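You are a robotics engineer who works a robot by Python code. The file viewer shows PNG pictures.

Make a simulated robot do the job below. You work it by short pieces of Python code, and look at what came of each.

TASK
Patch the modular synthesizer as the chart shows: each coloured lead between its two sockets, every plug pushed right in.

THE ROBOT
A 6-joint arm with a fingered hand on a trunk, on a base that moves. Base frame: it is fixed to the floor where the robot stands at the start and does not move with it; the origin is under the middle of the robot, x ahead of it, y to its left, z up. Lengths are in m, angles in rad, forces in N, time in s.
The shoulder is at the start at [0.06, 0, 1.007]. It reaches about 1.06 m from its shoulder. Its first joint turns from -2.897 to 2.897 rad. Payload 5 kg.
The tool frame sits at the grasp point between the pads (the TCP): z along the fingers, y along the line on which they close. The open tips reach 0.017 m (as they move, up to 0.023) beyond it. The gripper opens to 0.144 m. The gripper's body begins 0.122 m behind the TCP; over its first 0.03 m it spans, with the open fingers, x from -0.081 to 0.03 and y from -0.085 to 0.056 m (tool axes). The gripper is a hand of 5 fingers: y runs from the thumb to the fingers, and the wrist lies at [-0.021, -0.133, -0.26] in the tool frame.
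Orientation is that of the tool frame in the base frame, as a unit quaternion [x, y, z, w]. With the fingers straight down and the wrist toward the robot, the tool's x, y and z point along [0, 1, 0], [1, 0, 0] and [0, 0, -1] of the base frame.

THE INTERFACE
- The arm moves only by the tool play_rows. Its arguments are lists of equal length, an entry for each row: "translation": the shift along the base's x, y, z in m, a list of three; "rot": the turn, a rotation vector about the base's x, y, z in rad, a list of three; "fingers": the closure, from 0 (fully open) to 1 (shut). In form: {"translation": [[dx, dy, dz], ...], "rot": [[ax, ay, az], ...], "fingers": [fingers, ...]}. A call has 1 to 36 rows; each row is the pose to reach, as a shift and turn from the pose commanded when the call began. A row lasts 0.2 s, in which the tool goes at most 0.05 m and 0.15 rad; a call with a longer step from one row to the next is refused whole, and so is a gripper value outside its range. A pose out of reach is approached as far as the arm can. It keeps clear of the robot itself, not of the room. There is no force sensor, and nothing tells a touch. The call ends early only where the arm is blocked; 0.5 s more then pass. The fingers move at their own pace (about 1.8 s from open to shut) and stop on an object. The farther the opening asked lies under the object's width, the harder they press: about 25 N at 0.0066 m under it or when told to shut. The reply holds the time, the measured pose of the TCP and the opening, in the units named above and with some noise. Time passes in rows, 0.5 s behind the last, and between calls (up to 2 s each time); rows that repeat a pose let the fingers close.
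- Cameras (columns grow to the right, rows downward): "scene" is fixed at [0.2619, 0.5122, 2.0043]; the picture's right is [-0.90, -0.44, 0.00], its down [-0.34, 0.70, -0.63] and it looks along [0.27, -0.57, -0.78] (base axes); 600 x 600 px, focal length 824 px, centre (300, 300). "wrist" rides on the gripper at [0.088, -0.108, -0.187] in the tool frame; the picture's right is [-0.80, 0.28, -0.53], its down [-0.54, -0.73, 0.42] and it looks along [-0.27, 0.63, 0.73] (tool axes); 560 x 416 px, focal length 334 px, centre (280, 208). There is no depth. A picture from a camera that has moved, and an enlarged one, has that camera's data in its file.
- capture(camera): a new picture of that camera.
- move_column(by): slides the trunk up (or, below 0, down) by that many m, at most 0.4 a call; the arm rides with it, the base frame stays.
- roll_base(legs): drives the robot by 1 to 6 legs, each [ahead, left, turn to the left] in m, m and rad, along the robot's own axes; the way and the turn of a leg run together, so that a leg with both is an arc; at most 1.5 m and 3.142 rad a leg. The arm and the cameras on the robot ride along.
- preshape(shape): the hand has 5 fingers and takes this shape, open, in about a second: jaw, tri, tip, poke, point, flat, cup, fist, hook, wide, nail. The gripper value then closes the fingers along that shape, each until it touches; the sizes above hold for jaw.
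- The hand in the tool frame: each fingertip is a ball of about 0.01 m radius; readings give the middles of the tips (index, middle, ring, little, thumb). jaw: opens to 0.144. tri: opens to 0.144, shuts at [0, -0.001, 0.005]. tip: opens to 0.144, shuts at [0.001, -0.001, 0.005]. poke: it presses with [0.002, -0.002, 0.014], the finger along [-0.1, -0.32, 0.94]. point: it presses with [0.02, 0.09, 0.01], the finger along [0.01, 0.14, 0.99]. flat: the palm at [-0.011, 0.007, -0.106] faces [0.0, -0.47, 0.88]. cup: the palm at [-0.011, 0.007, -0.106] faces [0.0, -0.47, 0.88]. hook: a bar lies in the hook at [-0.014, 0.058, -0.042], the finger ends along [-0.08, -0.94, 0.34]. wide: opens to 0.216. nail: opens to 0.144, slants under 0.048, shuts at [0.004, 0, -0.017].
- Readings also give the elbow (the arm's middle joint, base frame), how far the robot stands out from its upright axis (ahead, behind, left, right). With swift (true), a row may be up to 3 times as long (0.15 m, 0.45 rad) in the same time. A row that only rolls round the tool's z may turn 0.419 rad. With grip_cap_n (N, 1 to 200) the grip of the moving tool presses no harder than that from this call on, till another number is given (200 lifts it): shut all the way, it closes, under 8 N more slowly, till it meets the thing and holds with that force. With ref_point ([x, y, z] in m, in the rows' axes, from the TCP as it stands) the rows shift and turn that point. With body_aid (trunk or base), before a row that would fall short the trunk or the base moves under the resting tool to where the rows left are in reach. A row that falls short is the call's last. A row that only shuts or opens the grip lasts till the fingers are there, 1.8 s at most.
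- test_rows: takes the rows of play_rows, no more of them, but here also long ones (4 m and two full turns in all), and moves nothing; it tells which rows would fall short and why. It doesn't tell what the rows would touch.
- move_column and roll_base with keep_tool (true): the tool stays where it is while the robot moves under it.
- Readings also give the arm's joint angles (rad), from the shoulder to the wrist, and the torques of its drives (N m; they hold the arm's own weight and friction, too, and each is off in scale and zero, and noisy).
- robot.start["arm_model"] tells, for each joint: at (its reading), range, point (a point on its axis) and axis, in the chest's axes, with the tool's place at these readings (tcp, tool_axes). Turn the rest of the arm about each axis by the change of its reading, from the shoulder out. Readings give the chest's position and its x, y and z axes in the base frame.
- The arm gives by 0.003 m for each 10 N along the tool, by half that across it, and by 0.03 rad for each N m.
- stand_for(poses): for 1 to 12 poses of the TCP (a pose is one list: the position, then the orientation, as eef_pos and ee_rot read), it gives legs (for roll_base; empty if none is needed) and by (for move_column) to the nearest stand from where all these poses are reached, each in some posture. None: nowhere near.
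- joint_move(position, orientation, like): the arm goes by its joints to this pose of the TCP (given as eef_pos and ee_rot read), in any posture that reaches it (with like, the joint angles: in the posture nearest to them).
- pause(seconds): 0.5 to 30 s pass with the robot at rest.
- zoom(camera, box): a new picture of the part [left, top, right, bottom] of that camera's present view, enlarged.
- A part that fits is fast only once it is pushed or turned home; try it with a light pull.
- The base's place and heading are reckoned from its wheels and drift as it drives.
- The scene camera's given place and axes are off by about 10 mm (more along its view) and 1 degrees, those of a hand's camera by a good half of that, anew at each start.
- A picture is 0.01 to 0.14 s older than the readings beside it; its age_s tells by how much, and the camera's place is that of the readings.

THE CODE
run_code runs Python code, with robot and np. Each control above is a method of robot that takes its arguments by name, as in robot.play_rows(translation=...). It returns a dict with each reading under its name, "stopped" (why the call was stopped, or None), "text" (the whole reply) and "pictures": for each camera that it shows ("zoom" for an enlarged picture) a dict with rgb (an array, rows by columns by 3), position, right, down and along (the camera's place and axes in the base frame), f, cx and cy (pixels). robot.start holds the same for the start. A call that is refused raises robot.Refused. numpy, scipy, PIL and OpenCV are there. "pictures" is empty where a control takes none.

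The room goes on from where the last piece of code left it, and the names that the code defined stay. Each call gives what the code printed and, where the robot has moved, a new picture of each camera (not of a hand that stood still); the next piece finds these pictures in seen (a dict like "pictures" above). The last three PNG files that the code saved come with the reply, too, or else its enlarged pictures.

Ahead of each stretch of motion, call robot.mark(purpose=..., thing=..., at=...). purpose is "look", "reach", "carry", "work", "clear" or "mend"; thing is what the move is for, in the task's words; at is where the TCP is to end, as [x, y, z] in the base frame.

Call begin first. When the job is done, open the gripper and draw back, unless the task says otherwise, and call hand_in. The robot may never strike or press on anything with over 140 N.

Request:
begin()

```text
The code runs in /workdir/runs/start0.
clock: 0.0
eef_pos: [0.3321, -0.3783, 1.213]
ee_rot: [0.707, 0.707, -0.001, 0.0]
opening: 0.1437
shape: jaw
fingertips: [[0.0092, 0.0823, 0.0051], [-0.0163, 0.0819, 0.0063], [-0.0395, 0.0833, 0.0002], [-0.0608, 0.0791, -0.0255], [-0.0002, -0.0835, 0.0032]]
joint angles: [1.234, -0.038, 0.0, 1.429, 0.026, 1.836, -1.775]
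joint torques: [1.14, -14.69, 1.17, -16.7, 1.53, 0.65, 0.19]
elbow: [0.0673, -0.0223, 1.3631]
trunk travel left (down, up): [-0.416, 0.174]
robot x, y, heading: [-0.0013, -0.0006, 0.003]
stands out: [0.44, 0.319, 0.319, 0.467]
chest position: [-0.0001, 0.0001, 1.0071]
chest axes: [[1.0, 0.0, -0.0001], [0.0, 1.0, 0.0005], [0.0001, -0.0005, 1.0]]
at 0 s; pictures: scene, wrist
```

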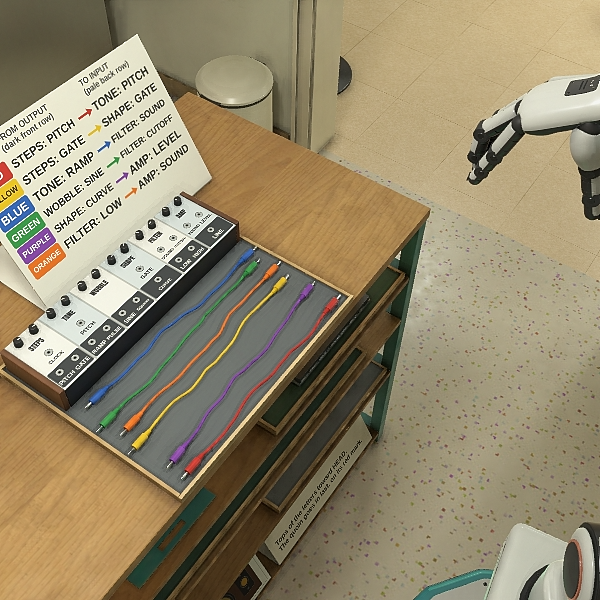

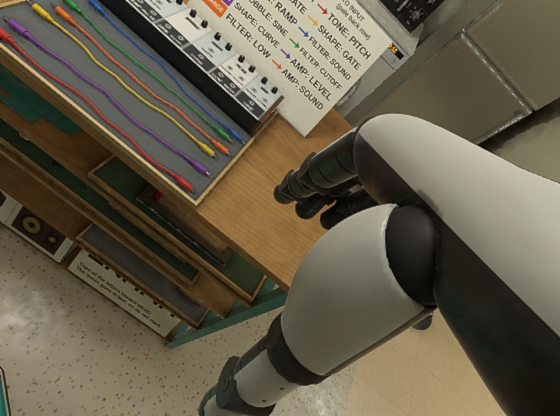

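```python
import json
print(robot.start.keys())
print(robot.start['text'] if 'text' in robot.start else '')
print(robot.start['arm_model'])
for k,v in robot.start['pictures'].items():
    print(k,{a:(b if a!='rgb' else b.shape) for a,b in v.items()})
from PIL import Image
def sv(p,name):
    Image.fromarray(p['rgb']).save(name)
z1=robot.zoom(camera='scene',box=[0,20,260,280]); sv(z1['pictures']['zoom'],'z1.png')
z2=robot.zoom(camera='scene',box=[0,260,150,410]); sv(z2['pictures']['zoom'],'z2.png')
z3=robot.zoom(camera='scene',box=[100,180,250,330]); sv(z3['pictures']['zoom'],'z3.png')
print({a:(b if a!='rgb' else b.shape) for a,b in z3['pictures']['zoom'].items()})
print(z3['text'])
```

```text
dict_keys(['stopped', 'text', 'clock', 'eef_pos', 'ee_rot', 'opening', 'shape', 'fingertips', 'joint angles', 'joint torques', 'elbow', 'trunk travel left (down, up)', 'robot x, y, heading', 'stands out', 'chest position', 'chest axes', 'pictures', 'arm_model'])
clock: 0.0
eef_pos: [0.3321, -0.3783, 1.213]
ee_rot: [0.707, 0.707, -0.001, 0.0]
opening: 0.1437
shape: jaw
fingertips: [[0.0092, 0.0823, 0.0051], [-0.0163, 0.0819, 0.0063], [-0.0395, 0.0833, 0.0002], [-0.0608, 0.0791, -0.0255], [-0.0002, -0.0835, 0.0032]]
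joint angles: [1.234, -0.038, 0.0, 1.429, 0.026, 1.836, -1.775]
joint torques: [1.14, -14.69, 1.17, -16.7, 1.53, 0.65, 0.19]
elbow: [0.0673, -0.0223, 1.3631]
trunk travel left (down, up): [-0.416, 0.174]
robot x, y, heading: [-0.0013, -0.0006, 0.003]
stands out: [0.44, 0.319, 0.319, 0.467]
chest position: [-0.0001, 0.0001, 1.0071]
chest axes: [[1.0, 0.0, -0.0001], [0.0, 1.0, 0.0005], [0.0001, -0.0005, 1.0]]
{'at': [1.23465, -0.03805, 0.0, 1.42977, 0.02566, 1.83661, -1.77465], 'range': [[-2.86234, 2.86234], [-1.46608, 2.05949], [0.0, 0.0], [0.03491, 2.56563], [-2.86234, 2.86234], [-2.86234, 2.86234], [-3.00197, 3.00197]], 'point': [[0.0599, 0.0004, -0.1714], [0.0599, 0.0005, 0.0002], [0.0586, 0.0044, 0.1063], [0.0684, -0.0235, 0.3552], [0.1087, -0.1389, 0.4172], [0.1992, -0.398, 0.467], [0.2413, -0.3981, 0.4111]], 'axis': [[0.0001, -0.0005, -1.0], [0.9441, 0.3298, -0.0001], [0.0, 0.0, 0.0], [0.9441, 0.3298, -0.0001], [0.3245, -0.9289, 0.1785], [0.9782, -0.1754, 0.111], [0.6019, -0.0005, -0.7986]], 'slides': [False, False, False, False, False, False, False], 'tcp': [0.3325, -0.3769, 0.2068], 'tool_axes': [[0.0001, 1.0, -0.0005], [1.0, -0.0001, 0.0001], [0.0001, -0.0005, -1.0]]}
scene {'position': array([0.2619, 0.5122, 2.0043]), 'right': array([-0.9003, -0.4354,  0.    ]), 'down': array([-0.3385,  0.6999, -0.629 ]), 'along': array([ 0.2738, -0.5663, -0.7774]), 'f': 824.2, 'cx': 300.0, 'cy': 300.0, 'age_s': 0.019, 'rgb': (600, 600, 3)}
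wrist {'position': array([ 0.2257, -0.2908,  1.3985]), 'right': array([ 0.2814, -0.7972,  0.5341]), 'down': array([-0.7265, -0.5406, -0.4242]), 'along': array([ 0.6269, -0.2687, -0.7314]), 'f': 334.0, 'cx': 280.0, 'cy': 208.0, 'age_s': 0.017, 'rgb': (416, 560, 3)}
{'position': array([0.2619, 0.5122, 2.0043]), 'right': array([-0.9003, -0.4354,  0.    ]), 'down': array([-0.3385,  0.6999, -0.629 ]), 'along': array([ 0.2738, -0.5663, -0.7774]), 'f': 3297.0, 'cx': 800.0, 'cy': 480.0, 'age_s': 0.019, 'rgb': (600, 600, 3)}
4.00 times; it has an f, cx and cy of its own
at 0 s; pictures: z1.png, z2.png, z3.png
```

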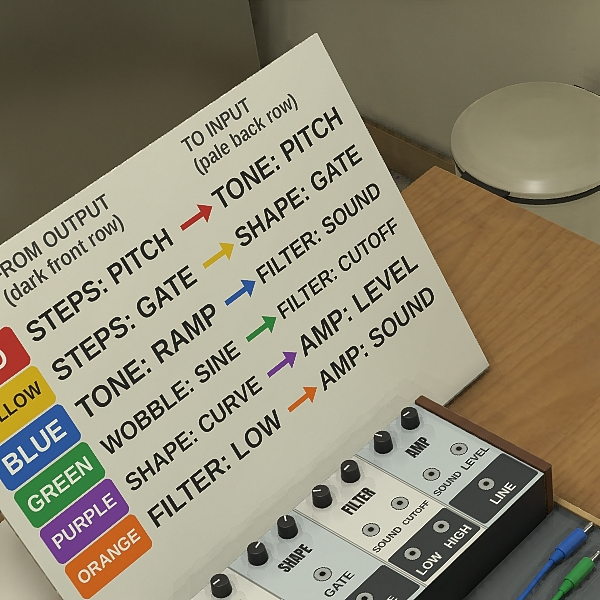

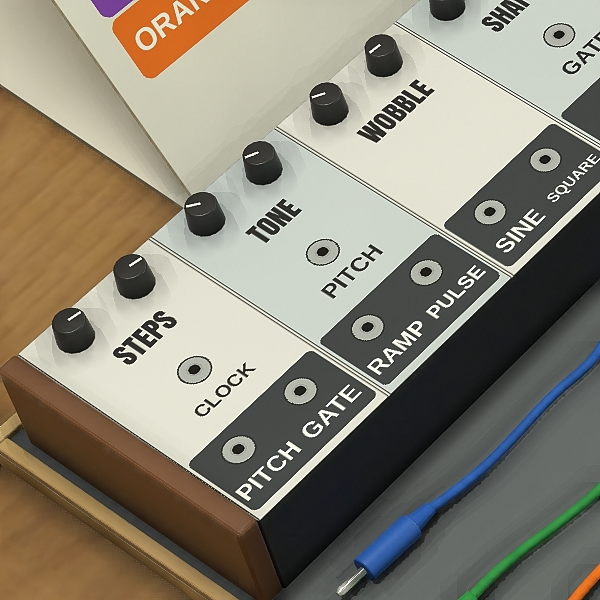

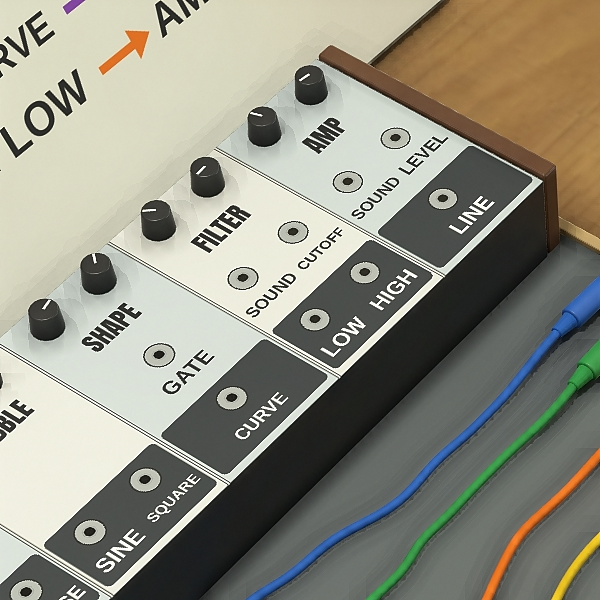

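```python
z4=robot.zoom(camera='scene',box=[75,370,215,510]); sv(z4['pictures']['zoom'],'z4.png')
z5=robot.zoom(camera='scene',box=[225,220,355,350]); sv(z5['pictures']['zoom'],'z5.png')
z6=robot.zoom(camera='wrist',box=[0,0,300,223]); sv(z6['pictures']['zoom'],'z6.png')
print({a:(b if a!='rgb' else b.shape) for a,b in z6['pictures']['zoom'].items()})
```

```text
{'position': array([ 0.2257, -0.2908,  1.3985]), 'right': array([ 0.2814, -0.7972,  0.5341]), 'down': array([-0.7265, -0.5406, -0.4242]), 'along': array([ 0.6269, -0.2687, -0.7314]), 'f': 623.0, 'cx': 522.3, 'cy': 388.0, 'age_s': 0.017, 'rgb': (416, 560, 3)}
at 0 s; pictures: z4.png, z5.png, z6.png
```

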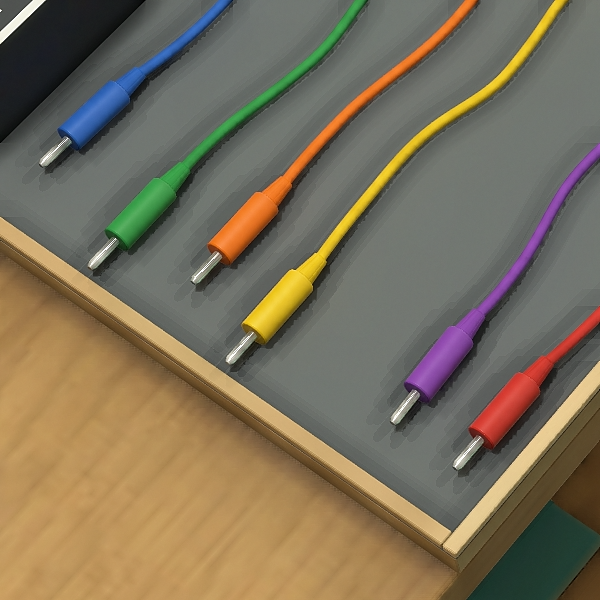

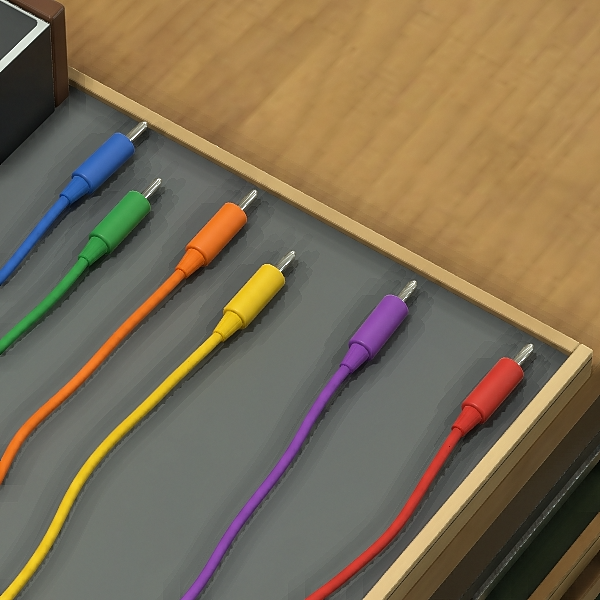

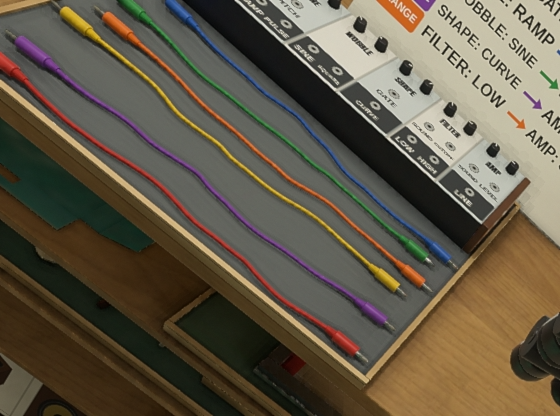

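```python
from scipy.spatial.transform import Rotation as Rot
np.set_printoptions(precision=4,suppress=True,linewidth=160)
def ray(p,u,v):
    d=np.array(p['along'])+np.array(p['right'])*(u-p['cx'])/p['f']+np.array(p['down'])*(v-p['cy'])/p['f']
    return np.array(p['position']),d/np.linalg.norm(d)
def proj(p,X):
    d=np.array(X)-p['position']
    z=d@p['along']
    return np.array([p['cx']+p['f']*(d@p['right'])/z,p['cy']+p['f']*(d@p['down'])/z])
def tri(obs):
    A=np.zeros((3,3));b=np.zeros(3);rs=[]
    for p,uv in obs:
        o,d=ray(p,*uv);M=np.eye(3)-np.outer(d,d);A+=M;b+=M@o;rs.append((o,M))
    X=np.linalg.solve(A,b)
    return X,[np.linalg.norm(M@(X-o)) for o,M in rs]
def onz(p,u,v,z):
    o,d=ray(p,u,v);return o+d*(z-o[2])/d[2]
Z={k:eval(k)['pictures']['zoom'] for k in ['z1','z2','z3','z4','z5','z6']}
cor={'LINE':((443,198),(470,191)),'LEVEL':((395,137),(494,186)),'ASOUND':((347,181),(473,171)),'CUTOFF':((292,231),(450,146)),'FSOUND':((242,277),(429,126)),'HIGH':((365,272),(433,160)),'LOW':((314,318),(412,139)),'SGATE':((159,354),(394,94)),'CURVE':((232,398),(375,105)),'SQUARE':((144,479),(338,71)),'SINE':((89,531),(314,48))}
for k,(a,b) in cor.items():
    print(k,*tri([(Z['z3'],a),(Z['z6'],b)]))
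cor2={'blue':((146,123),(457,267)),'green':((160,180),(432,263)),'orange':((255,192),(431,290)),'yellow':((293,253),(406,295)),'purple':((414,283),(394,329)),'red':((532,346),(367,360)),'corner':((585,347),(365,385))}
for k,(a,b) in cor2.items():
    print(k,*tri([(Z['z5'],a),(Z['z6'],b)]))
print('yl',*tri([(Z['z4'],(229,362)),(Z['z6'],(53,3))]))
print('pl',*tri([(Z['z4'],(393,422)),(Z['z6'],(6,33))]))
```

```text
LINE [ 0.8351 -0.3204  0.9445] [np.float64(0.014493452319119183), np.float64(0.014493452319119122)]
LEVEL [ 0.8722 -0.3419  0.9449] [np.float64(0.01573565135732645), np.float64(0.015735651357326418)]
ASOUND [ 0.8794 -0.3124  0.9394] [np.float64(0.016871349938272117), np.float64(0.016871349938271905)]
CUTOFF [ 0.8838 -0.2738  0.9434] [np.float64(0.015948394520099773), np.float64(0.01594839452010003)]
FSOUND [ 0.8889 -0.2413  0.9437] [np.float64(0.01574236623102729), np.float64(0.015742366231027257)]
HIGH [ 0.8429 -0.2676  0.9431] [np.float64(0.015681820181813442), np.float64(0.01568182018181327)]
LOW [ 0.8491 -0.2355  0.9433] [np.float64(0.015190112261238418), np.float64(0.015190112261238236)]
SGATE [ 0.8972 -0.1891  0.943 ] [np.float64(0.01576560293945227), np.float64(0.015765602939452193)]
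CURVE [ 0.8566 -0.1824  0.9435] [np.float64(0.014910891936007767), np.float64(0.014910891936007956)]
SQUARE [ 0.8663 -0.1304  0.9423] [np.float64(0.014984766354159873), np.float64(0.014984766354159667)]
SINE [ 0.8708 -0.0973  0.9436] [np.float64(0.014835271015254833), np.float64(0.014835271015254612)]
blue [ 0.7633 -0.355   0.9018] [np.float64(0.013677264966910139), np.float64(0.013677264966910416)]
green [ 0.7426 -0.3285  0.9048] [np.float64(0.014072846367620172), np.float64(0.014072846367620474)]
orange [ 0.7089 -0.3422  0.9023] [np.float64(0.012913956950919969), np.float64(0.012913956950920012)]
yellow [ 0.6824 -0.3222  0.9017] [np.float64(0.012429376831173069), np.float64(0.012429376831172985)]
purple [ 0.6348 -0.3295  0.9018] [np.float64(0.011908891588199563), np.float64(0.011908891588199438)]
red [ 0.5829 -0.3221  0.9026] [np.float64(0.010342129458954085), np.float64(0.010342129458953983)]
corner [ 0.5646 -0.3339  0.8961] [np.float64(0.012541256343990394), np.float64(0.012541256343990222)]
yl [0.7409 0.0932 0.8959] [np.float64(0.013382507245649435), np.float64(0.013382507245649614)]
pl [0.6776 0.0871 0.8951] [np.float64(0.013073320700235857), np.float64(0.013073320700235978)]
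at 0 s; pictures: none, as the robot has not moved
```

```python
from scipy.optimize import least_squares
AM=robot.start['arm_model']
q0=np.array(AM['at']);AP=np.array(AM['point']);AX=np.array(AM['axis']);RNG=np.array(AM['range'])
T0=np.eye(4);T0[:3,:3]=np.array(AM['tool_axes']).T;T0[:3,3]=AM['tcp']
def fk(q,chest=np.array([0,0,1.0071]),pts=False):
    T=np.eye(4);P=[]
    for i in range(7):
        P.append(T[:3,:3]@AP[i]+T[:3,3]+chest)
        if i==2: continue
        a=AX[i]/np.linalg.norm(AX[i])
        R=Rot.from_rotvec(a*(q[i]-q0[i])).as_matrix()
        S=np.eye(4);S[:3,:3]=R;S[:3,3]=AP[i]-R@AP[i]
        T=T@S
    T=T@T0;T[:3,3]+=chest
    return (T,np.array(P)) if pts else T
IDX=[0,1,3,4,5,6]
def ik(p,R,qi,chest=np.array([0,0,1.0071])):
    def f(x):
        q=np.zeros(7);q[IDX]=x;T=fk(q,chest)
        return np.r_[T[:3,3]-p,0.3*Rot.from_matrix(T[:3,:3]@R.T).as_rotvec()]
    s=least_squares(f,np.clip(np.array(qi)[IDX],RNG[IDX,0]+1e-3,RNG[IDX,1]-1e-3),bounds=(RNG[IDX,0],RNG[IDX,1]))
    q=np.zeros(7);q[IDX]=s.x
    return q,np.linalg.norm(s.fun)
RD=np.array([[0,1,0],[1,0,0],[0,0,-1.]]).T
def Rx(a):return Rot.from_rotvec([np.radians(a),0,0]).as_matrix()
def Ry(a):return Rot.from_rotvec([0,np.radians(a),0]).as_matrix()
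def Rz(a):return Rot.from_rotvec([0,0,np.radians(a)]).as_matrix()
def ori(tilt,yaw=0):
    # tilt>0: index side down (hand leans to +y); tilt<0: little-finger side down (hand leans to -y)
    return Rz(yaw)@Rx(-tilt)@RD
print(ori(45))
for ch in [np.array([0,0,1.0071]),np.array([0,0,1.15]),np.array([0.12,0,1.15])]:
  print('chest',ch)
  for nm,p,R in [('pickA far',[0.76,-0.32,0.9],ori(45,-8)),('pickA near',[0.58,-0.3,0.9],ori(45,-8)),('pickB far',[0.82,0.05,0.9],ori(-45,-8)),('pickB near',[0.63,0.06,0.9],ori(-45,-8)),
               ('insA R',[0.88,-0.34,0.96],ori(-45,-8)),('insA R yaw',[0.88,-0.34,0.96],ori(-45,-50)),('insA L',[0.92,-0.03,0.96],ori(-45,-8)),('insB L',[0.89,0.06,0.96],ori(45,-8)),('insB R',[0.85,-0.23,0.96],ori(45,-8)),('insB R yaw',[0.85,-0.23,0.96],ori(45,40))]:
    q,e=ik(np.array(p),R,[0.2,0.5,0,1.2,0,0.8,-1.5],ch)
    T,P=fk(q,ch,True)
    print(nm,q.round(2),round(e,4),'elbow',P[3].round(2),'wrist',P[5].round(2))
```

```text
[[ 0.      1.      0.    ]
 [ 0.7071  0.     -0.7071]
 [-0.7071  0.     -0.7071]]
chest [0.     0.     1.0071]
pickA far [ 0.22  0.61  0.    1.5  -1.45  0.65  0.45] 0.0 elbow [ 0.29 -0.05  1.28] wrist [ 0.65 -0.13  1.1 ]
pickA near [ 0.27  0.17  0.    2.14 -1.81  0.58  0.88] 0.0 elbow [ 0.16 -0.03  1.35] wrist [ 0.47 -0.11  1.1 ]
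pickB far [ 0.21  0.67  0.    1.48  1.1   0.79 -0.96] 0.0 elbow [ 0.3  -0.05  1.26] wrist [ 0.66 -0.13  1.07]
pickB near [ 0.28  0.23  0.    2.16  1.35  0.82 -1.35] 0.0 elbow [ 0.17 -0.03  1.34] wrist [ 0.47 -0.12  1.07]
insA R [ 0.66  1.32  0.    0.21  0.53  1.45 -0.75] 0.0577 elbow [ 0.34 -0.22  1.06] wrist [ 0.66 -0.47  1.12]
insA R yaw [ 0.56  0.82  0.    1.07  0.72  0.56 -0.18] 0.0 elbow [ 0.3  -0.15  1.22] wrist [ 0.64 -0.37  1.13]
insA L [ 0.29  1.01  0.    0.74  0.66  1.08 -0.58] 0.0 elbow [ 0.37 -0.09  1.16] wrist [ 0.76 -0.21  1.13]
insB L [-0.33  1.26  0.    0.21 -1.39  1.59 -0.21] 0.0065 elbow [0.39 0.11 1.08] wrist [0.77 0.24 1.16]
insB R [ 0.07  0.78  0.    1.06 -1.24  0.95  0.09] 0.0 elbow [ 0.34 -0.02  1.23] wrist [ 0.74 -0.04  1.16]
insB R yaw [ 0.31  0.55  0.    1.44  0.74  0.33 -2.06] 0.0 elbow [ 0.27 -0.07  1.29] wrist [ 0.64 -0.19  1.16]
chest [0.   0.   1.15]
pickA far [ 0.22  0.83  0.    1.52 -1.84  0.63  0.92] 0.0 elbow [ 0.34 -0.06  1.36] wrist [ 0.65 -0.13  1.1 ]
pickA near [ 0.27  0.49  0.    2.17 -2.36  0.72  1.44] 0.0 elbow [ 0.25 -0.05  1.44] wrist [ 0.47 -0.11  1.1 ]
pickB far [ 0.21  0.9   0.    1.47  1.4   0.76 -1.32] 0.0 elbow [ 0.36 -0.06  1.34] wrist [ 0.66 -0.13  1.07]
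pickB near [ 0.28  0.57  0.    2.15  1.69  0.88 -1.86] 0.0 elbow [ 0.27 -0.06  1.43] wrist [ 0.47 -0.12  1.07]
insA R [ 0.66  1.49  0.    0.21  0.61  1.34 -0.86] 0.0518 elbow [ 0.34 -0.22  1.14] wrist [ 0.67 -0.47  1.13]
insA R yaw [ 0.56  0.99  0.    1.13  1.21  0.43 -0.65] 0.0 elbow [ 0.33 -0.17  1.31] wrist [ 0.64 -0.37  1.13]
insA L [ 0.29  1.15  0.    0.83  0.87  0.94 -0.8 ] 0.0 elbow [ 0.39 -0.1   1.26] wrist [ 0.76 -0.21  1.13]
insB L [-0.33  1.32  0.    0.45 -1.39  1.38  0.12] 0.0 elbow [0.39 0.11 1.2 ] wrist [0.78 0.25 1.16]
insB R [ 0.07  0.93  0.    1.16 -1.45  0.81  0.45] 0.0 elbow [ 0.37 -0.02  1.33] wrist [ 0.74 -0.04  1.16]
insB R yaw [ 0.31  0.74  0.    1.5   1.7   0.25 -3.  ] 0.004 elbow [ 0.31 -0.08  1.39] wrist [ 0.64 -0.19  1.16]
chest [0.12 0.   1.15]
pickA far [ 0.28  0.6   0.    1.96 -2.23  0.66  1.31] 0.0 elbow [ 0.4  -0.06  1.42] wrist [ 0.65 -0.13  1.1 ]
pickA near [ 0.37  0.31  0.    2.51 -2.67  0.81  1.65] 0.0 elbow [ 0.31 -0.05  1.48] wrist [ 0.47 -0.11  1.1 ]
pickB far [ 0.26  0.68  0.    1.92  1.6   0.83 -1.68] 0.0 elbow [ 0.42 -0.06  1.4 ] wrist [ 0.66 -0.13  1.07]
pickB near [ 0.39  0.42  0.    2.49  1.71  1.   -2.11] 0.0 elbow [ 0.35 -0.07  1.46] wrist [ 0.47 -0.12  1.07]
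insA R [ 0.77  1.25  0.    0.65  0.61  1.46 -1.14] 0.0 elbow [ 0.43 -0.24  1.22] wrist [ 0.72 -0.52  1.13]
insA R yaw [ 0.67  0.74  0.    1.6   1.62  0.53 -1.22] 0.0 elbow [ 0.39 -0.17  1.39] wrist [ 0.64 -0.37  1.13]
insA L [ 0.35  0.8   0.    1.48  1.17  0.88 -1.22] 0.0 elbow [ 0.44 -0.09  1.37] wrist [ 0.76 -0.21  1.13]
insB L [-0.39  0.84  0.    1.33 -1.51  1.21  0.61] 0.0 elbow [0.45 0.11 1.36] wrist [0.78 0.25 1.16]
insB R [ 0.08  0.63  0.    1.7  -1.73  0.75  0.85] 0.0 elbow [ 0.42 -0.02  1.41] wrist [ 0.74 -0.04  1.16]
insB R yaw [ 0.39  0.49  0.    1.84  1.61  0.32 -3.  ] 0.0325 elbow [ 0.37 -0.08  1.44] wrist [ 0.67 -0.2   1.19]
at 0 s; pictures: none, as the robot has not moved
```

```python
import pickle,time
from scipy.spatial.transform import Slerp
LOG=[]
class St: pass
S=St()
S.p=np.array([0.3325,-0.3775,1.2135]);S.R=RD.copy();S.f=0.0;S.last=robot.start
def pose(r): return np.array(r['eef_pos']),Rot.from_quat(r['ee_rot']).as_matrix()
def rep(r,full=False):
    S.last=r
    p,R=pose(r)
    print('t',r['clock'],'p',p,'err',((p-S.p)*1000).round(1),'rerr',np.degrees(Rot.from_matrix(R@S.R.T).as_rotvec()).round(2),'open',r['opening'],'stopped',r['stopped'])
    if full: print(' q',r['joint angles'],'tq',r['joint torques'],'chest',r['chest position'],'\n tips',r['fingertips'])
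def rows_from(poses):
    tr=[(np.array(p)-S.p).tolist() for p,R,f in poses]
    ro=[Rot.from_matrix(R@S.R.T).as_rotvec().tolist() for p,R,f in poses]
    fi=[float(np.clip(f,0,1)) for p,R,f in poses]
    return dict(translation=tr,rot=ro,fingers=fi)
def play(poses,full=False,**kw):
    r=None
    for i in range(0,len(poses),36):
        ch=poses[i:i+36]
        r=robot.play_rows(**rows_from(ch),**kw)
        S.p,S.R,S.f=np.array(ch[-1][0],float),ch[-1][1].copy(),ch[-1][2]
        rep(r,full)
        if r['stopped']:
            print(r['text']);break
    return r
def path(wps,vl=0.035,va=0.11,ease=True,start=None,smooth=True):
    # wps: list of (p,R,f); smooth path through them
    W=[start if start is not None else (S.p,S.R,S.f)]+[(np.array(p,float),R,f) for p,R,f in wps]
    d=[0]
    for a,b in zip(W[:-1],W[1:]):
        d.append(d[-1]+max(np.linalg.norm(b[0]-a[0])/vl,Rot.from_matrix(b[1]@a[1].T).magnitude()/va,1e-3))
    d=np.array(d);L=d[-1]
    sl=Slerp(d,Rot.from_matrix([w[1] for w in W]))
    P=np.array([w[0] for w in W]);F=np.array([w[2] for w in W])
    from scipy.interpolate import PchipInterpolator
    ip=PchipInterpolator(d,P) if (smooth and len(W)>2) else (lambda s:np.array([np.interp(s,d,P[:,k]) for k in range(3)]))
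    if ease:
        n=max(2,int(np.ceil(L))+2)
        w=np.ones(n);w[0]=w[-1]=0.35
        if n>3: w[1]=w[-2]=0.75
    else:
        n=max(1,int(np.ceil(L)));w=np.ones(n)
    s=np.clip(np.cumsum(w)/w.sum()*L,0,L)
    return [(np.array(ip(x)),sl(x).as_matrix(),float(np.interp(x,d,F))) for x in s]
def go(p,R=None,f=None,full=False,vl=0.035,va=0.11,**kw):
    return play(path([(p,S.R if R is None else R,S.f if f is None else f)],vl,va),full,**kw)
def zoom(cam,box,name=None):
    r=robot.zoom(camera=cam,box=[float(b) for b in box]);p=dict(r['pictures']['zoom']);p['cam']=cam;p['box']=box
    if 'eef_pos' in r: p['pose']=pose(r)
    if name: sv(p,name)
    return p
def cap(cam,name=None):
    r=robot.capture(camera=cam);p=dict(r['pictures'][cam]);p['cam']=cam
    if name: sv(p,name)
    return p
print(robot.capture(camera='wrist').keys())
# keep full-resolution start views for calibration
W0=[zoom('wrist',b) for b in ([0,0,140,104],[100,0,240,104],[160,40,300,144],[140,110,280,214])]
robot.mark(purpose='reach',thing='blue lead, right plug',at=[0.60,-0.25,1.08])
r=robot.preshape(shape='nail');rep(r,True)
r=go([0.60,-0.25,1.08],ori(0,-8),0.78,full=True)
print(r['text'])
```

```text
dict_keys(['stopped', 'text', 'taken', 'pictures'])
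t 0.9 p [ 0.332  -0.3783  1.2133] err [-0.5 -0.8 -0.2] rerr [-0.08  0.08 -0.08] open 0.1397 stopped None
 q [1.234, -0.038, 0.0, 1.429, 0.026, 1.836, -1.773] tq [1.01, -14.49, 1.62, -16.18, 1.5, 0.56, 0.17] chest [-0.0002, 0.0001, 1.0071] 
 tips [[0.0006, 0.0763, 0.0055], [-0.0122, -0.0054, -0.0597], [-0.0361, -0.0096, -0.0746], [-0.0532, -0.0124, -0.0789], [-0.0002, -0.0835, 0.0032]]
t 4.4 p [ 0.5984 -0.2494  1.08  ] err [-1.6  0.6  0. ] rerr [-0.06  0.25  0.13] open 0.0325 stopped None
 q [0.562, 0.075, 0.0, 1.628, 0.058, 1.016, -0.836] tq [1.28, -18.94, 1.56, -18.95, 0.69, -1.31, 0.15] chest [0.0006, 0.0003, 1.0066] 
 tips [[0.003, 0.0266, -0.0163], [-0.0122, -0.0049, -0.0668], [-0.0345, -0.0101, -0.0785], [-0.0528, -0.0123, -0.0886], [0.0029, -0.0285, -0.0185]]
clock: 4.4
eef_pos: [0.5984, -0.2494, 1.08]
ee_rot: [0.754, 0.657, -0.002, -0.001]
opening: 0.0325
shape: nail
fingertips: [[0.003, 0.0266, -0.0163], [-0.0122, -0.0049, -0.0668], [-0.0345, -0.0101, -0.0785], [-0.0528, -0.0123, -0.0886], [0.0029, -0.0285, -0.0185]]
joint angles: [0.562, 0.075, 0.0, 1.628, 0.058, 1.016, -0.836]
joint torques: [1.28, -18.94, 1.56, -18.95, 0.69, -1.31, 0.15]
elbow: [0.1153, -0.0354, 1.3566]
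joints allow a turn about the tool's z of: [2.269, -1.571]
trunk travel left (down, up): [-0.416, 0.174]
robot x, y, heading: [-0.0013, -0.0006, 0.003]
stands out: [0.685, 0.319, 0.319, 0.343]
chest position: [0.0006, 0.0003, 1.0066]
chest axes: [[1.0, 0.0, -0.0007], [0.0, 1.0, 0.0003], [0.0007, -0.0003, 1.0]]
at 4 s; pictures: scene, wrist, 010_zoom.png, 011_zoom.png, 012_zoom.png
```

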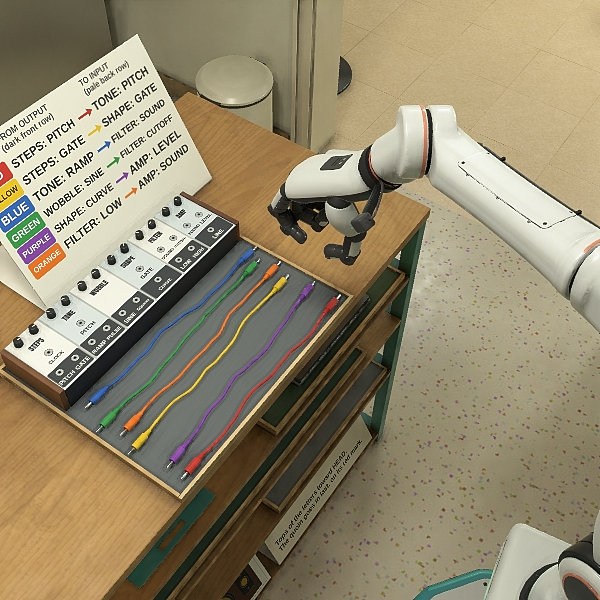

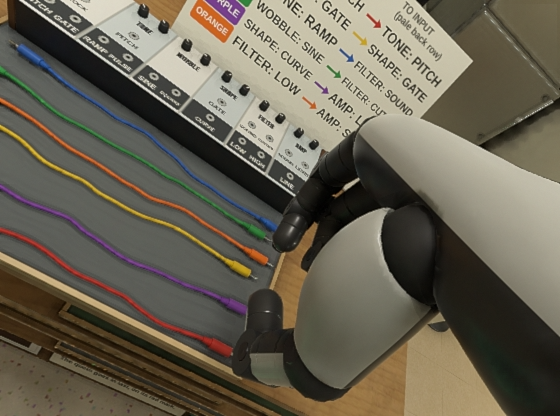

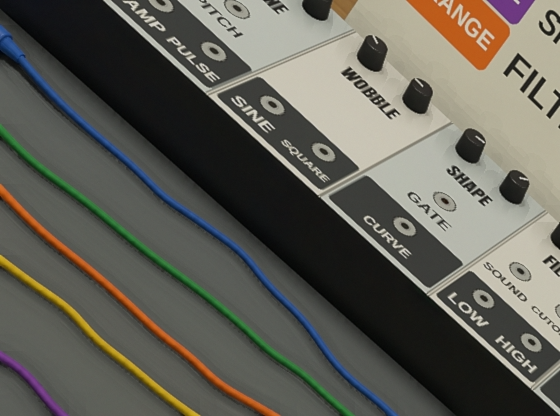

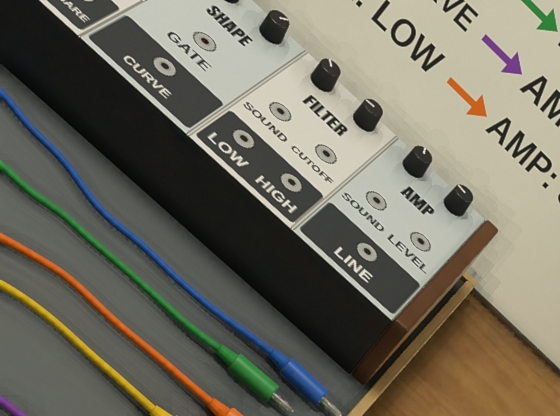

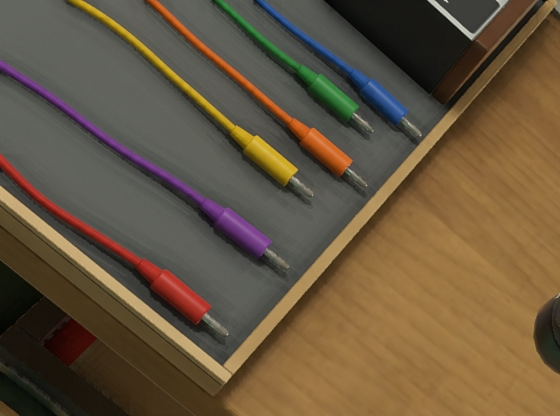

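```python
POSE0=pose(robot.start);POSE1=pose(S.last)
W1=[zoom('wrist',b) for b in ([10,0,150,104],[110,40,250,144],[200,110,340,214])]
for i,w in enumerate(W1): sv(w,f'w1_{i}.png')
H1=zoom('scene',[260,140,400,280],'h1.png')
H2=zoom('wrist',[200,170,400,400],'h2.png')
sv(W1[1],'w1_1.png')
print(H2['rgb'].shape,H2['f'],H2['cx'],H2['cy'])
for k in seen: print(k,{a:(b if a!='rgb' else b.shape) for a,b in seen[k].items()})
print(robot.capture(camera='wrist')['taken'])
```

```text
(416, 560, 3) 604.0 243.8 68.7
scene {'position': array([0.2619, 0.5122, 2.0043]), 'right': array([-0.9003, -0.4354,  0.    ]), 'down': array([-0.3385,  0.6999, -0.629 ]), 'along': array([ 0.2738, -0.5663, -0.7774]), 'f': 824.2, 'cx': 300.0, 'cy': 300.0, 'age_s': 0.048, 'rgb': (600, 600, 3)}
wrist {'position': array([ 0.5047, -0.1488,  1.2669]), 'right': array([ 0.1758, -0.8281,  0.5323]), 'down': array([-0.7946, -0.4385, -0.4198]), 'along': array([ 0.581 , -0.3492, -0.7351]), 'f': 334.0, 'cx': 280.0, 'cy': 208.0, 'age_s': 0.046, 'rgb': (416, 560, 3)}
at 4 s; pictures: h1.png, h2.png, w1_1.png
```

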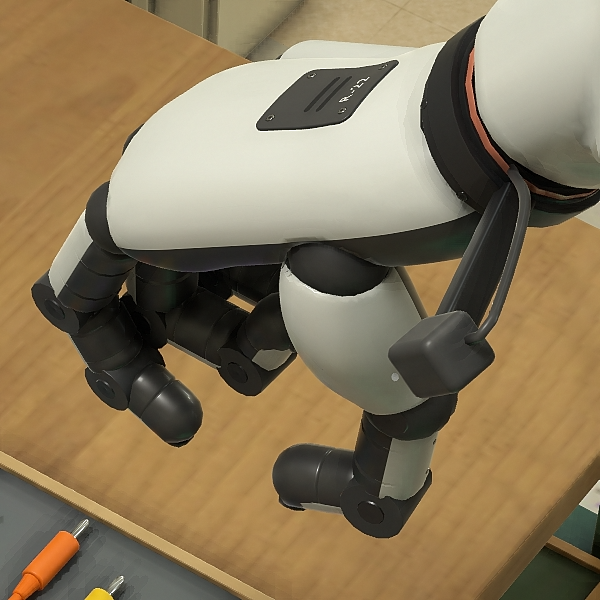

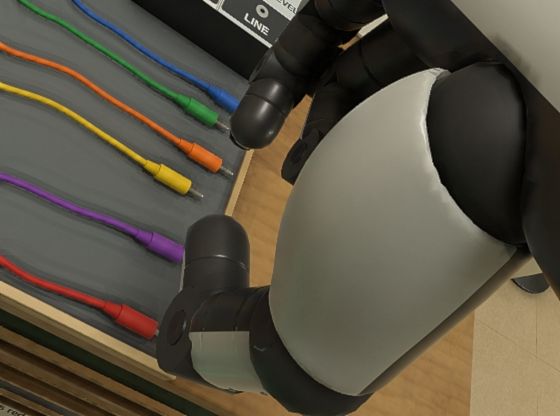

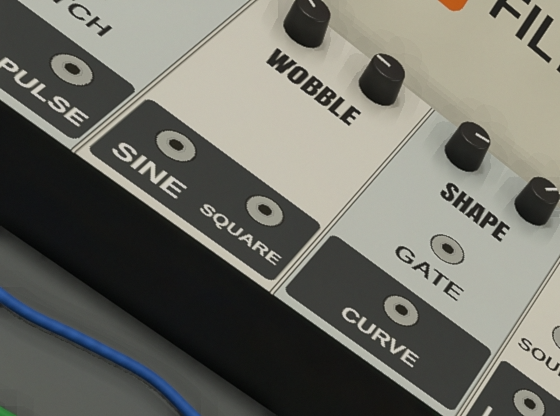

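```python
a=zoom('wrist',[130,60,180,97],'a.png')
b=zoom('wrist',[205,235,280,291],'b.png')
c=zoom('scene',[40,335,100,395],'c.png')
print(a['f'],b['f'],c['f'])
```

```text
3740.3 2480.8 8242.4
at 4 s; pictures: a.png, b.png, c.png
```

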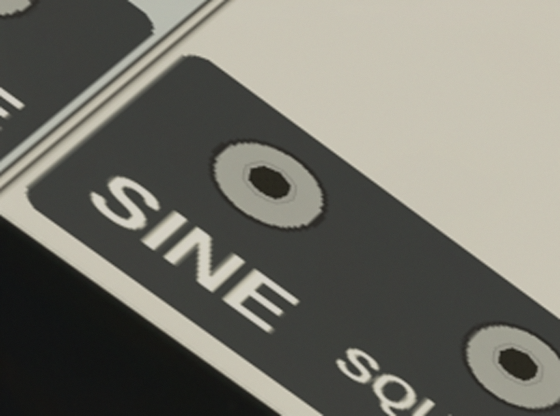

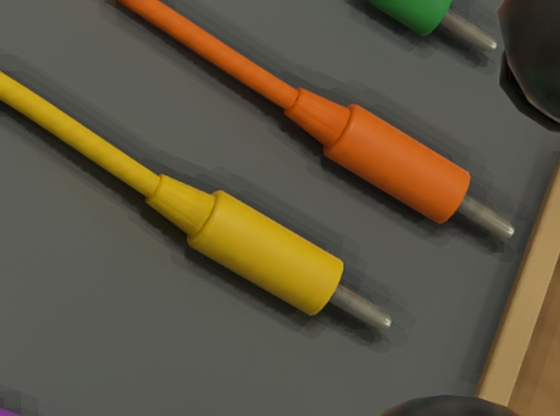

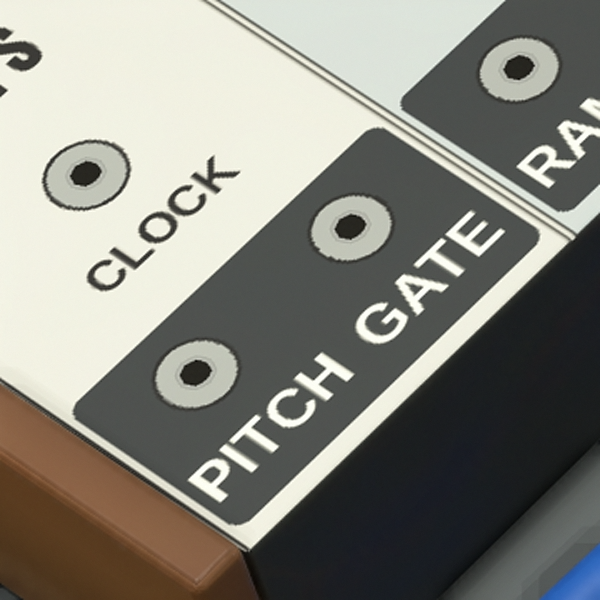

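```python
import cv2
from scipy import ndimage as ndi
def hole(p,uv,rad=None):
    # centre of the socket nearest to uv: dark spot enclosed by the pale ring
    g=p['rgb'].astype(float).mean(2)
    u,v=int(round(uv[0])),int(round(uv[1]))
    rad=rad or 14
    x0,y0=max(u-rad,0),max(v-rad,0)
    w=g[y0:v+rad+1,x0:u+rad+1]
    if w.size<50: return None
    lo,hi=np.percentile(w,0.7),np.percentile(w,85)
    th=lo+0.45*(hi-lo)
    lab,n=ndi.label(w<th)
    best=None
    for i in range(1,n+1):
        m=lab==i
        if m[0].any() or m[-1].any() or m[:,0].any() or m[:,-1].any() or m.sum()<5: continue
        ys,xs=np.nonzero(m)
        if m.sum()<0.5*(np.ptp(xs)+1)*(np.ptp(ys)+1): continue
        md=ndi.binary_dilation(m,iterations=1)
        ring=np.median(w[ndi.binary_dilation(m,iterations=3)&~md])
        wt=np.clip((ring-w)/(ring-w[m].min()),0,0.85)*md
        yy,xx=np.indices(w.shape)
        c=np.array([(wt*xx).sum(),(wt*yy).sum()])/wt.sum()+[x0,y0]
        d=np.linalg.norm(c-uv)
        if best is None or d<best[0]: best=(d,c)
    return None if best is None else best[1]+0.5
G2={'S_PITCH':(238,449),'S_GATE':(300,390),'CLOCK':(195,370),'RAMP':(367,327),'PULSE':(426,272),'T_PITCH':(322,251),'SINE':(489,212),'SQUARE':(545,159),'H_GATE':(558,34)}
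G3={'LINE':(443,198),'LEVEL':(395,137),'A_SOUND':(347,181),'CUTOFF':(292,231),'F_SOUND':(242,277),'HIGH':(365,272),'LOW':(314,318),'H_GATE':(159,354),'CURVE':(232,398),'SQUARE':(144,479),'SINE':(89,531)}
def nrm(p,uv): return np.array([(uv[0]-p['cx'])/p['f'],(uv[1]-p['cy'])/p['f']])
SOBS={}
for zz,G in ((Z['z2'],G2),(Z['z3'],G3)):
    for k,uv in G.items():
        c=hole(zz,np.array(uv,float),11)
        print(k,uv,c)
        SOBS.setdefault(k,[]).append(nrm(zz,c))
SOBS={k:np.mean(v,0) for k,v in SOBS.items()}
robot.mark(purpose='reach',thing='blue lead, right plug',at=[0.69,-0.29,1.02])
r=robot.preshape(shape='tip');S.f=0;rep(r,True)
r=go([0.69,-0.29,1.02],ori(35,-8),0.82,full=True,vl=0.02,va=0.08)
POSE2=pose(r)
H1=zoom('scene',[215,150,355,290],'h1.png')
H2=zoom('wrist',[190,170,400,380],'h2.png')
```

```text
S_PITCH (238, 449) [238.253  449.1805]
S_GATE (300, 390) [300.1255 390.7743]
CLOCK (195, 370) [194.3258 369.539 ]
RAMP (367, 327) [367.554  327.0965]
PULSE (426, 272) [425.9673 271.915 ]
T_PITCH (322, 251) [322.6348 251.6835]
SINE (489, 212) [489.71   211.7161]
SQUARE (545, 159) [545.0042 159.5045]
H_GATE (558, 34) [559.0299  34.7184]
LINE (443, 198) [442.8331 198.3246]
LEVEL (395, 137) [395.4524 137.6415]
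A_SOUND (347, 181) [347.8003 181.4057]
CUTOFF (292, 231) [292.9945 231.6701]
F_SOUND (242, 277) [242.9175 277.7152]
HIGH (365, 272) [364.6936 272.0248]
LOW (314, 318) [314.9981 318.9984]
H_GATE (159, 354) [159.0319 354.7157]
CURVE (232, 398) [231.7332 397.6221]
SQUARE (144, 479) [145.0038 479.5034]
SINE (89, 531) [ 89.7096 531.7144]
t 5.3 p [ 0.5978 -0.2506  1.0801] err [-2.2 -0.6  0.1] rerr [-0.06  0.25  0.13] open 0.1313 stopped None
 q [0.562, 0.073, 0.0, 1.63, 0.058, 1.016, -0.836] tq [1.1, -19.06, 1.41, -18.95, 0.61, -1.35, 0.18] chest [0.0006, 0.0003, 1.0066] 
 tips [[-0.0007, 0.081, 0.0036], [-0.0122, -0.0049, -0.0668], [-0.0345, -0.0101, -0.0785], [-0.0528, -0.0123, -0.0886], [-0.0006, -0.0796, 0.0047]]
t 8.2 p [ 0.6902 -0.2901  1.0197] err [ 0.2 -0.1 -0.3] rerr [ 0.29  0.06 -0.1 ] open 0.0304 stopped None
 q [0.267, 0.272, 0.0, 1.616, -0.915, 0.696, -0.033] tq [0.9, -23.44, 1.32, -19.08, -0.98, -1.9, 0.36] chest [0.0009, 0.0005, 1.0066] 
 tips [[0.0002, 0.0194, 0.0059], [-0.0114, -0.0055, -0.069], [-0.0345, -0.0101, -0.0785], [-0.0528, -0.0123, -0.0886], [0.0003, -0.0246, 0.0033]]
at 8 s; pictures: scene, wrist, h1.png, h2.png
```

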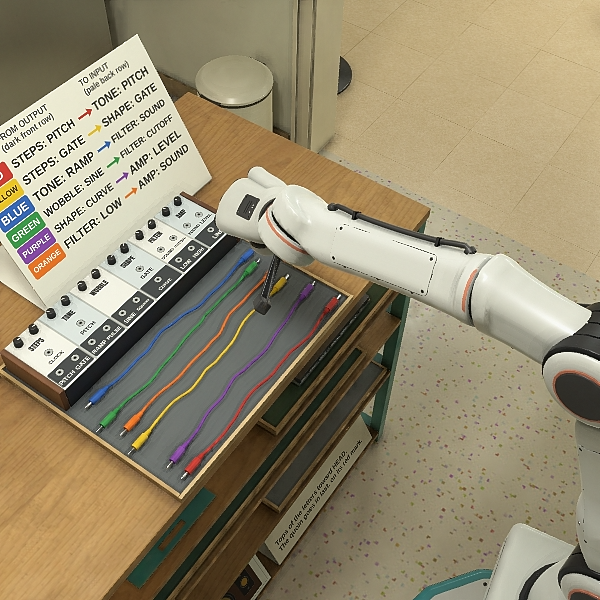

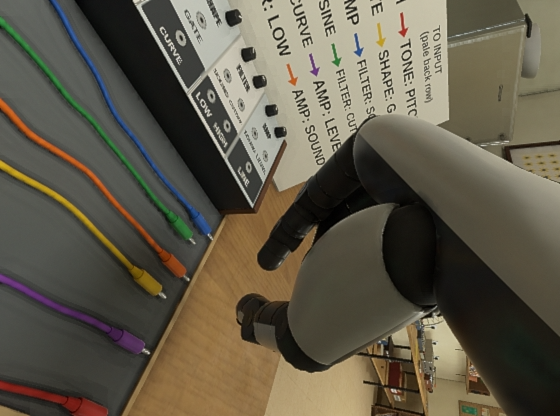

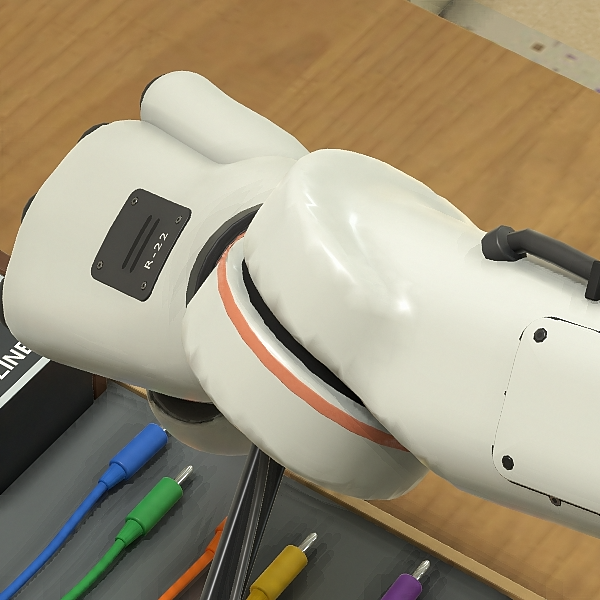

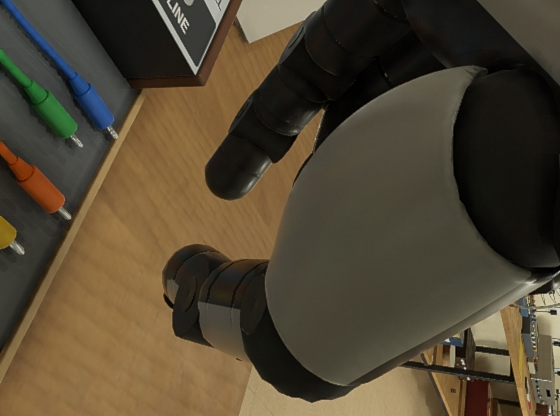

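```python
def camRp(p): return np.array([p['right'],p['down'],p['along']]).T,np.array(p['position'])
def meanpose(ps):
    Rs=Rot.from_matrix([camRp(p)[0] for p in ps]).mean().as_matrix()
    return Rs,np.mean([p['position'] for p in ps],0)
def full2zoom(p,uv,f0=334.,c0=(280,208)):
    return np.array([p['cx']+p['f']*(uv[0]-c0[0])/f0,p['cy']+p['f']*(uv[1]-c0[1])/f0])
def collect(pics,guess,rad=12):
    out={}
    for k,uv in guess.items():
        for p in pics:
            g=full2zoom(p,uv)
            if 12<g[0]<548 and 12<g[1]<404:
                c=hole(p,g,rad)
                if c is not None and np.linalg.norm(c-g)<9: out.setdefault(k,[]).append(nrm(p,c))
    return {k:np.mean(v,0) for k,v in out.items()}
g0={'LINE':(470,191),'LEVEL':(494,186),'A_SOUND':(473,171),'CUTOFF':(450,146),'F_SOUND':(429,126),'HIGH':(433,160),'LOW':(412,139),'H_GATE':(394,94),'CURVE':(375,105),'SQUARE':(338,71),'SINE':(314,48),'PULSE':(286,24)}
g0={k:np.array(v)*300/560 for k,v in g0.items()}
g1=dict(SINE=(153.8,76.3),SQUARE=(176,92.7),CURVE=(210,117.5),H_GATE=(221.5,102),PULSE=(128,57),RAMP=(104,39),T_PITCH=(131,24),S_GATE=(70,14),LOW=(242,140),HIGH=(260,154),F_SOUND=(252,124),CUTOFF=(269,137),A_SOUND=(289,153),LEVEL=(306,165),LINE=(290,174))
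g2=dict(CURVE=(181,34),H_GATE=(200,22),LOW=(212,103),HIGH=(226,126),F_SOUND=(227,76),CUTOFF=(240,101),A_SOUND=(254,133),LEVEL=(266,156),LINE=(248,169))
W2=[zoom('wrist',b) for b in ([150,5,262,88],[185,60,297,143],[200,110,312,193])]
VIEWS=[(meanpose(W0),collect(W0,g0,10)),(meanpose(W1),collect(W1,g1,12)),(meanpose(W2),collect(W2,g2,16))]
for v in VIEWS: print(len(v[1]),list(v[1]))
print([w['position'] for w in W2])
names=list(SOBS)
SC=robot.start['pictures']['scene'];SR,SP=camRp(SC);SR=Rot.from_matrix(SR).as_matrix()
X0={k:onz(dict(SC,cx=0,cy=0,f=1),*SOBS[k],0.943) for k in names}
def applyd(R,p,d): return R@Rot.from_rotvec(d[:3]).as_matrix(),p+R@d[3:6]
def pn(R,p,X):
    d=R.T@(X-p);return d[:2]/d[2]
EXTRA=[]
def BA(verbose=True):
    nv=len(VIEWS)
    def f(x):
        ds,dw=x[:6],x[6:12];X=dict(zip(names,x[12:12+3*len(names)].reshape(-1,3)));dv=x[12+3*len(names):].reshape(-1,6)
        r=[ds[:3]/0.017,ds[3:]/0.012,dw[:3]/0.01,dw[3:]/0.006]
        R,p=applyd(SR,SP,ds)
        for k in names: r.append((pn(R,p,X[k])-SOBS[k])/(0.15/824))
        for ((Rv,pv),ob),d in zip(VIEWS,dv):
            R,p=applyd(*applyd(Rv,pv,d),dw)
            r+= [d[:3]/0.001,d[3:]/0.0005]
            for k,o in ob.items(): r.append((pn(R,p,X[k])-o)/(0.2/334))
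        zs=np.array([X[k][2] for k in names]);r.append((zs-zs.mean())/0.0002)
        for e in EXTRA: r.append(e(ds,dw,X))
        return np.concatenate(r)
    x0=np.r_[np.zeros(12),np.concatenate([X0[k] for k in names]),np.zeros(6*nv)]
    s=least_squares(f,x0,loss='soft_l1',f_scale=2,x_scale='jac')
    x=s.x
    C=np.linalg.inv(s.jac.T@s.jac);sd=np.sqrt(np.diag(C))
    global DS,DW,SOCK
    DS,DW=x[:6],x[6:12];SOCK=dict(zip(names,x[12:12+3*len(names)].reshape(-1,3)))
    if verbose:
        print('rms',np.sqrt((s.fun**2).mean()),'max',abs(s.fun).max())
        print('DS',DS,sd[:6]);print('DW',DW,sd[6:12]);print('sd X',sd[12:15])
        for k in names: print(k,SOCK[k])
    return s
s=BA()
```

```text
12 ['LINE', 'LEVEL', 'A_SOUND', 'CUTOFF', 'F_SOUND', 'HIGH', 'LOW', 'H_GATE', 'CURVE', 'SQUARE', 'SINE', 'PULSE']
13 ['SINE', 'SQUARE', 'CURVE', 'H_GATE', 'PULSE', 'RAMP', 'T_PITCH', 'LOW', 'HIGH', 'F_SOUND', 'CUTOFF', 'A_SOUND', 'LEVEL']
4 ['HIGH', 'F_SOUND', 'A_SOUND', 'LEVEL']
[array([ 0.6098, -0.0981,  1.1228]), array([ 0.6098, -0.0981,  1.1228]), array([ 0.6098, -0.0981,  1.1228])]
rms 4.431834233648944 max 51.517522730916966
DS [-0.0145  0.0036 -0.029   0.0025 -0.0122  0.0089] [0.006  0.0062 0.006  0.0091 0.0088 0.0085]
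DW [-0.0002  0.0088 -0.0045  0.0091 -0.003  -0.0045] [0.0032 0.0028 0.0041 0.0028 0.0045 0.004 ]
sd X [0.0062 0.0028 0.002 ]
S_PITCH [0.8847 0.0404 0.9429]
S_GATE [0.8801 0.0077 0.9429]
CLOCK [0.9221 0.0186 0.9429]
RAMP [ 0.8752 -0.0293  0.9427]
PULSE [ 0.8706 -0.0619  0.9428]
T_PITCH [ 0.9113 -0.0486  0.9435]
SINE [ 0.8654 -0.0984  0.9428]
SQUARE [ 0.8608 -0.1309  0.9429]
H_GATE [ 0.893  -0.1893  0.9429]
LINE [ 0.834  -0.322   0.9429]
LEVEL [ 0.8714 -0.3439  0.9429]
A_SOUND [ 0.8759 -0.3113  0.9429]
CUTOFF [ 0.8811 -0.2747  0.9429]
F_SOUND [ 0.8856 -0.2422  0.9429]
HIGH [ 0.8415 -0.2691  0.943 ]
LOW [ 0.846  -0.2366  0.9429]
CURVE [ 0.8534 -0.1837  0.9429]
at 8 s; pictures: 030_zoom.png, 031_zoom.png, 032_zoom.png
```

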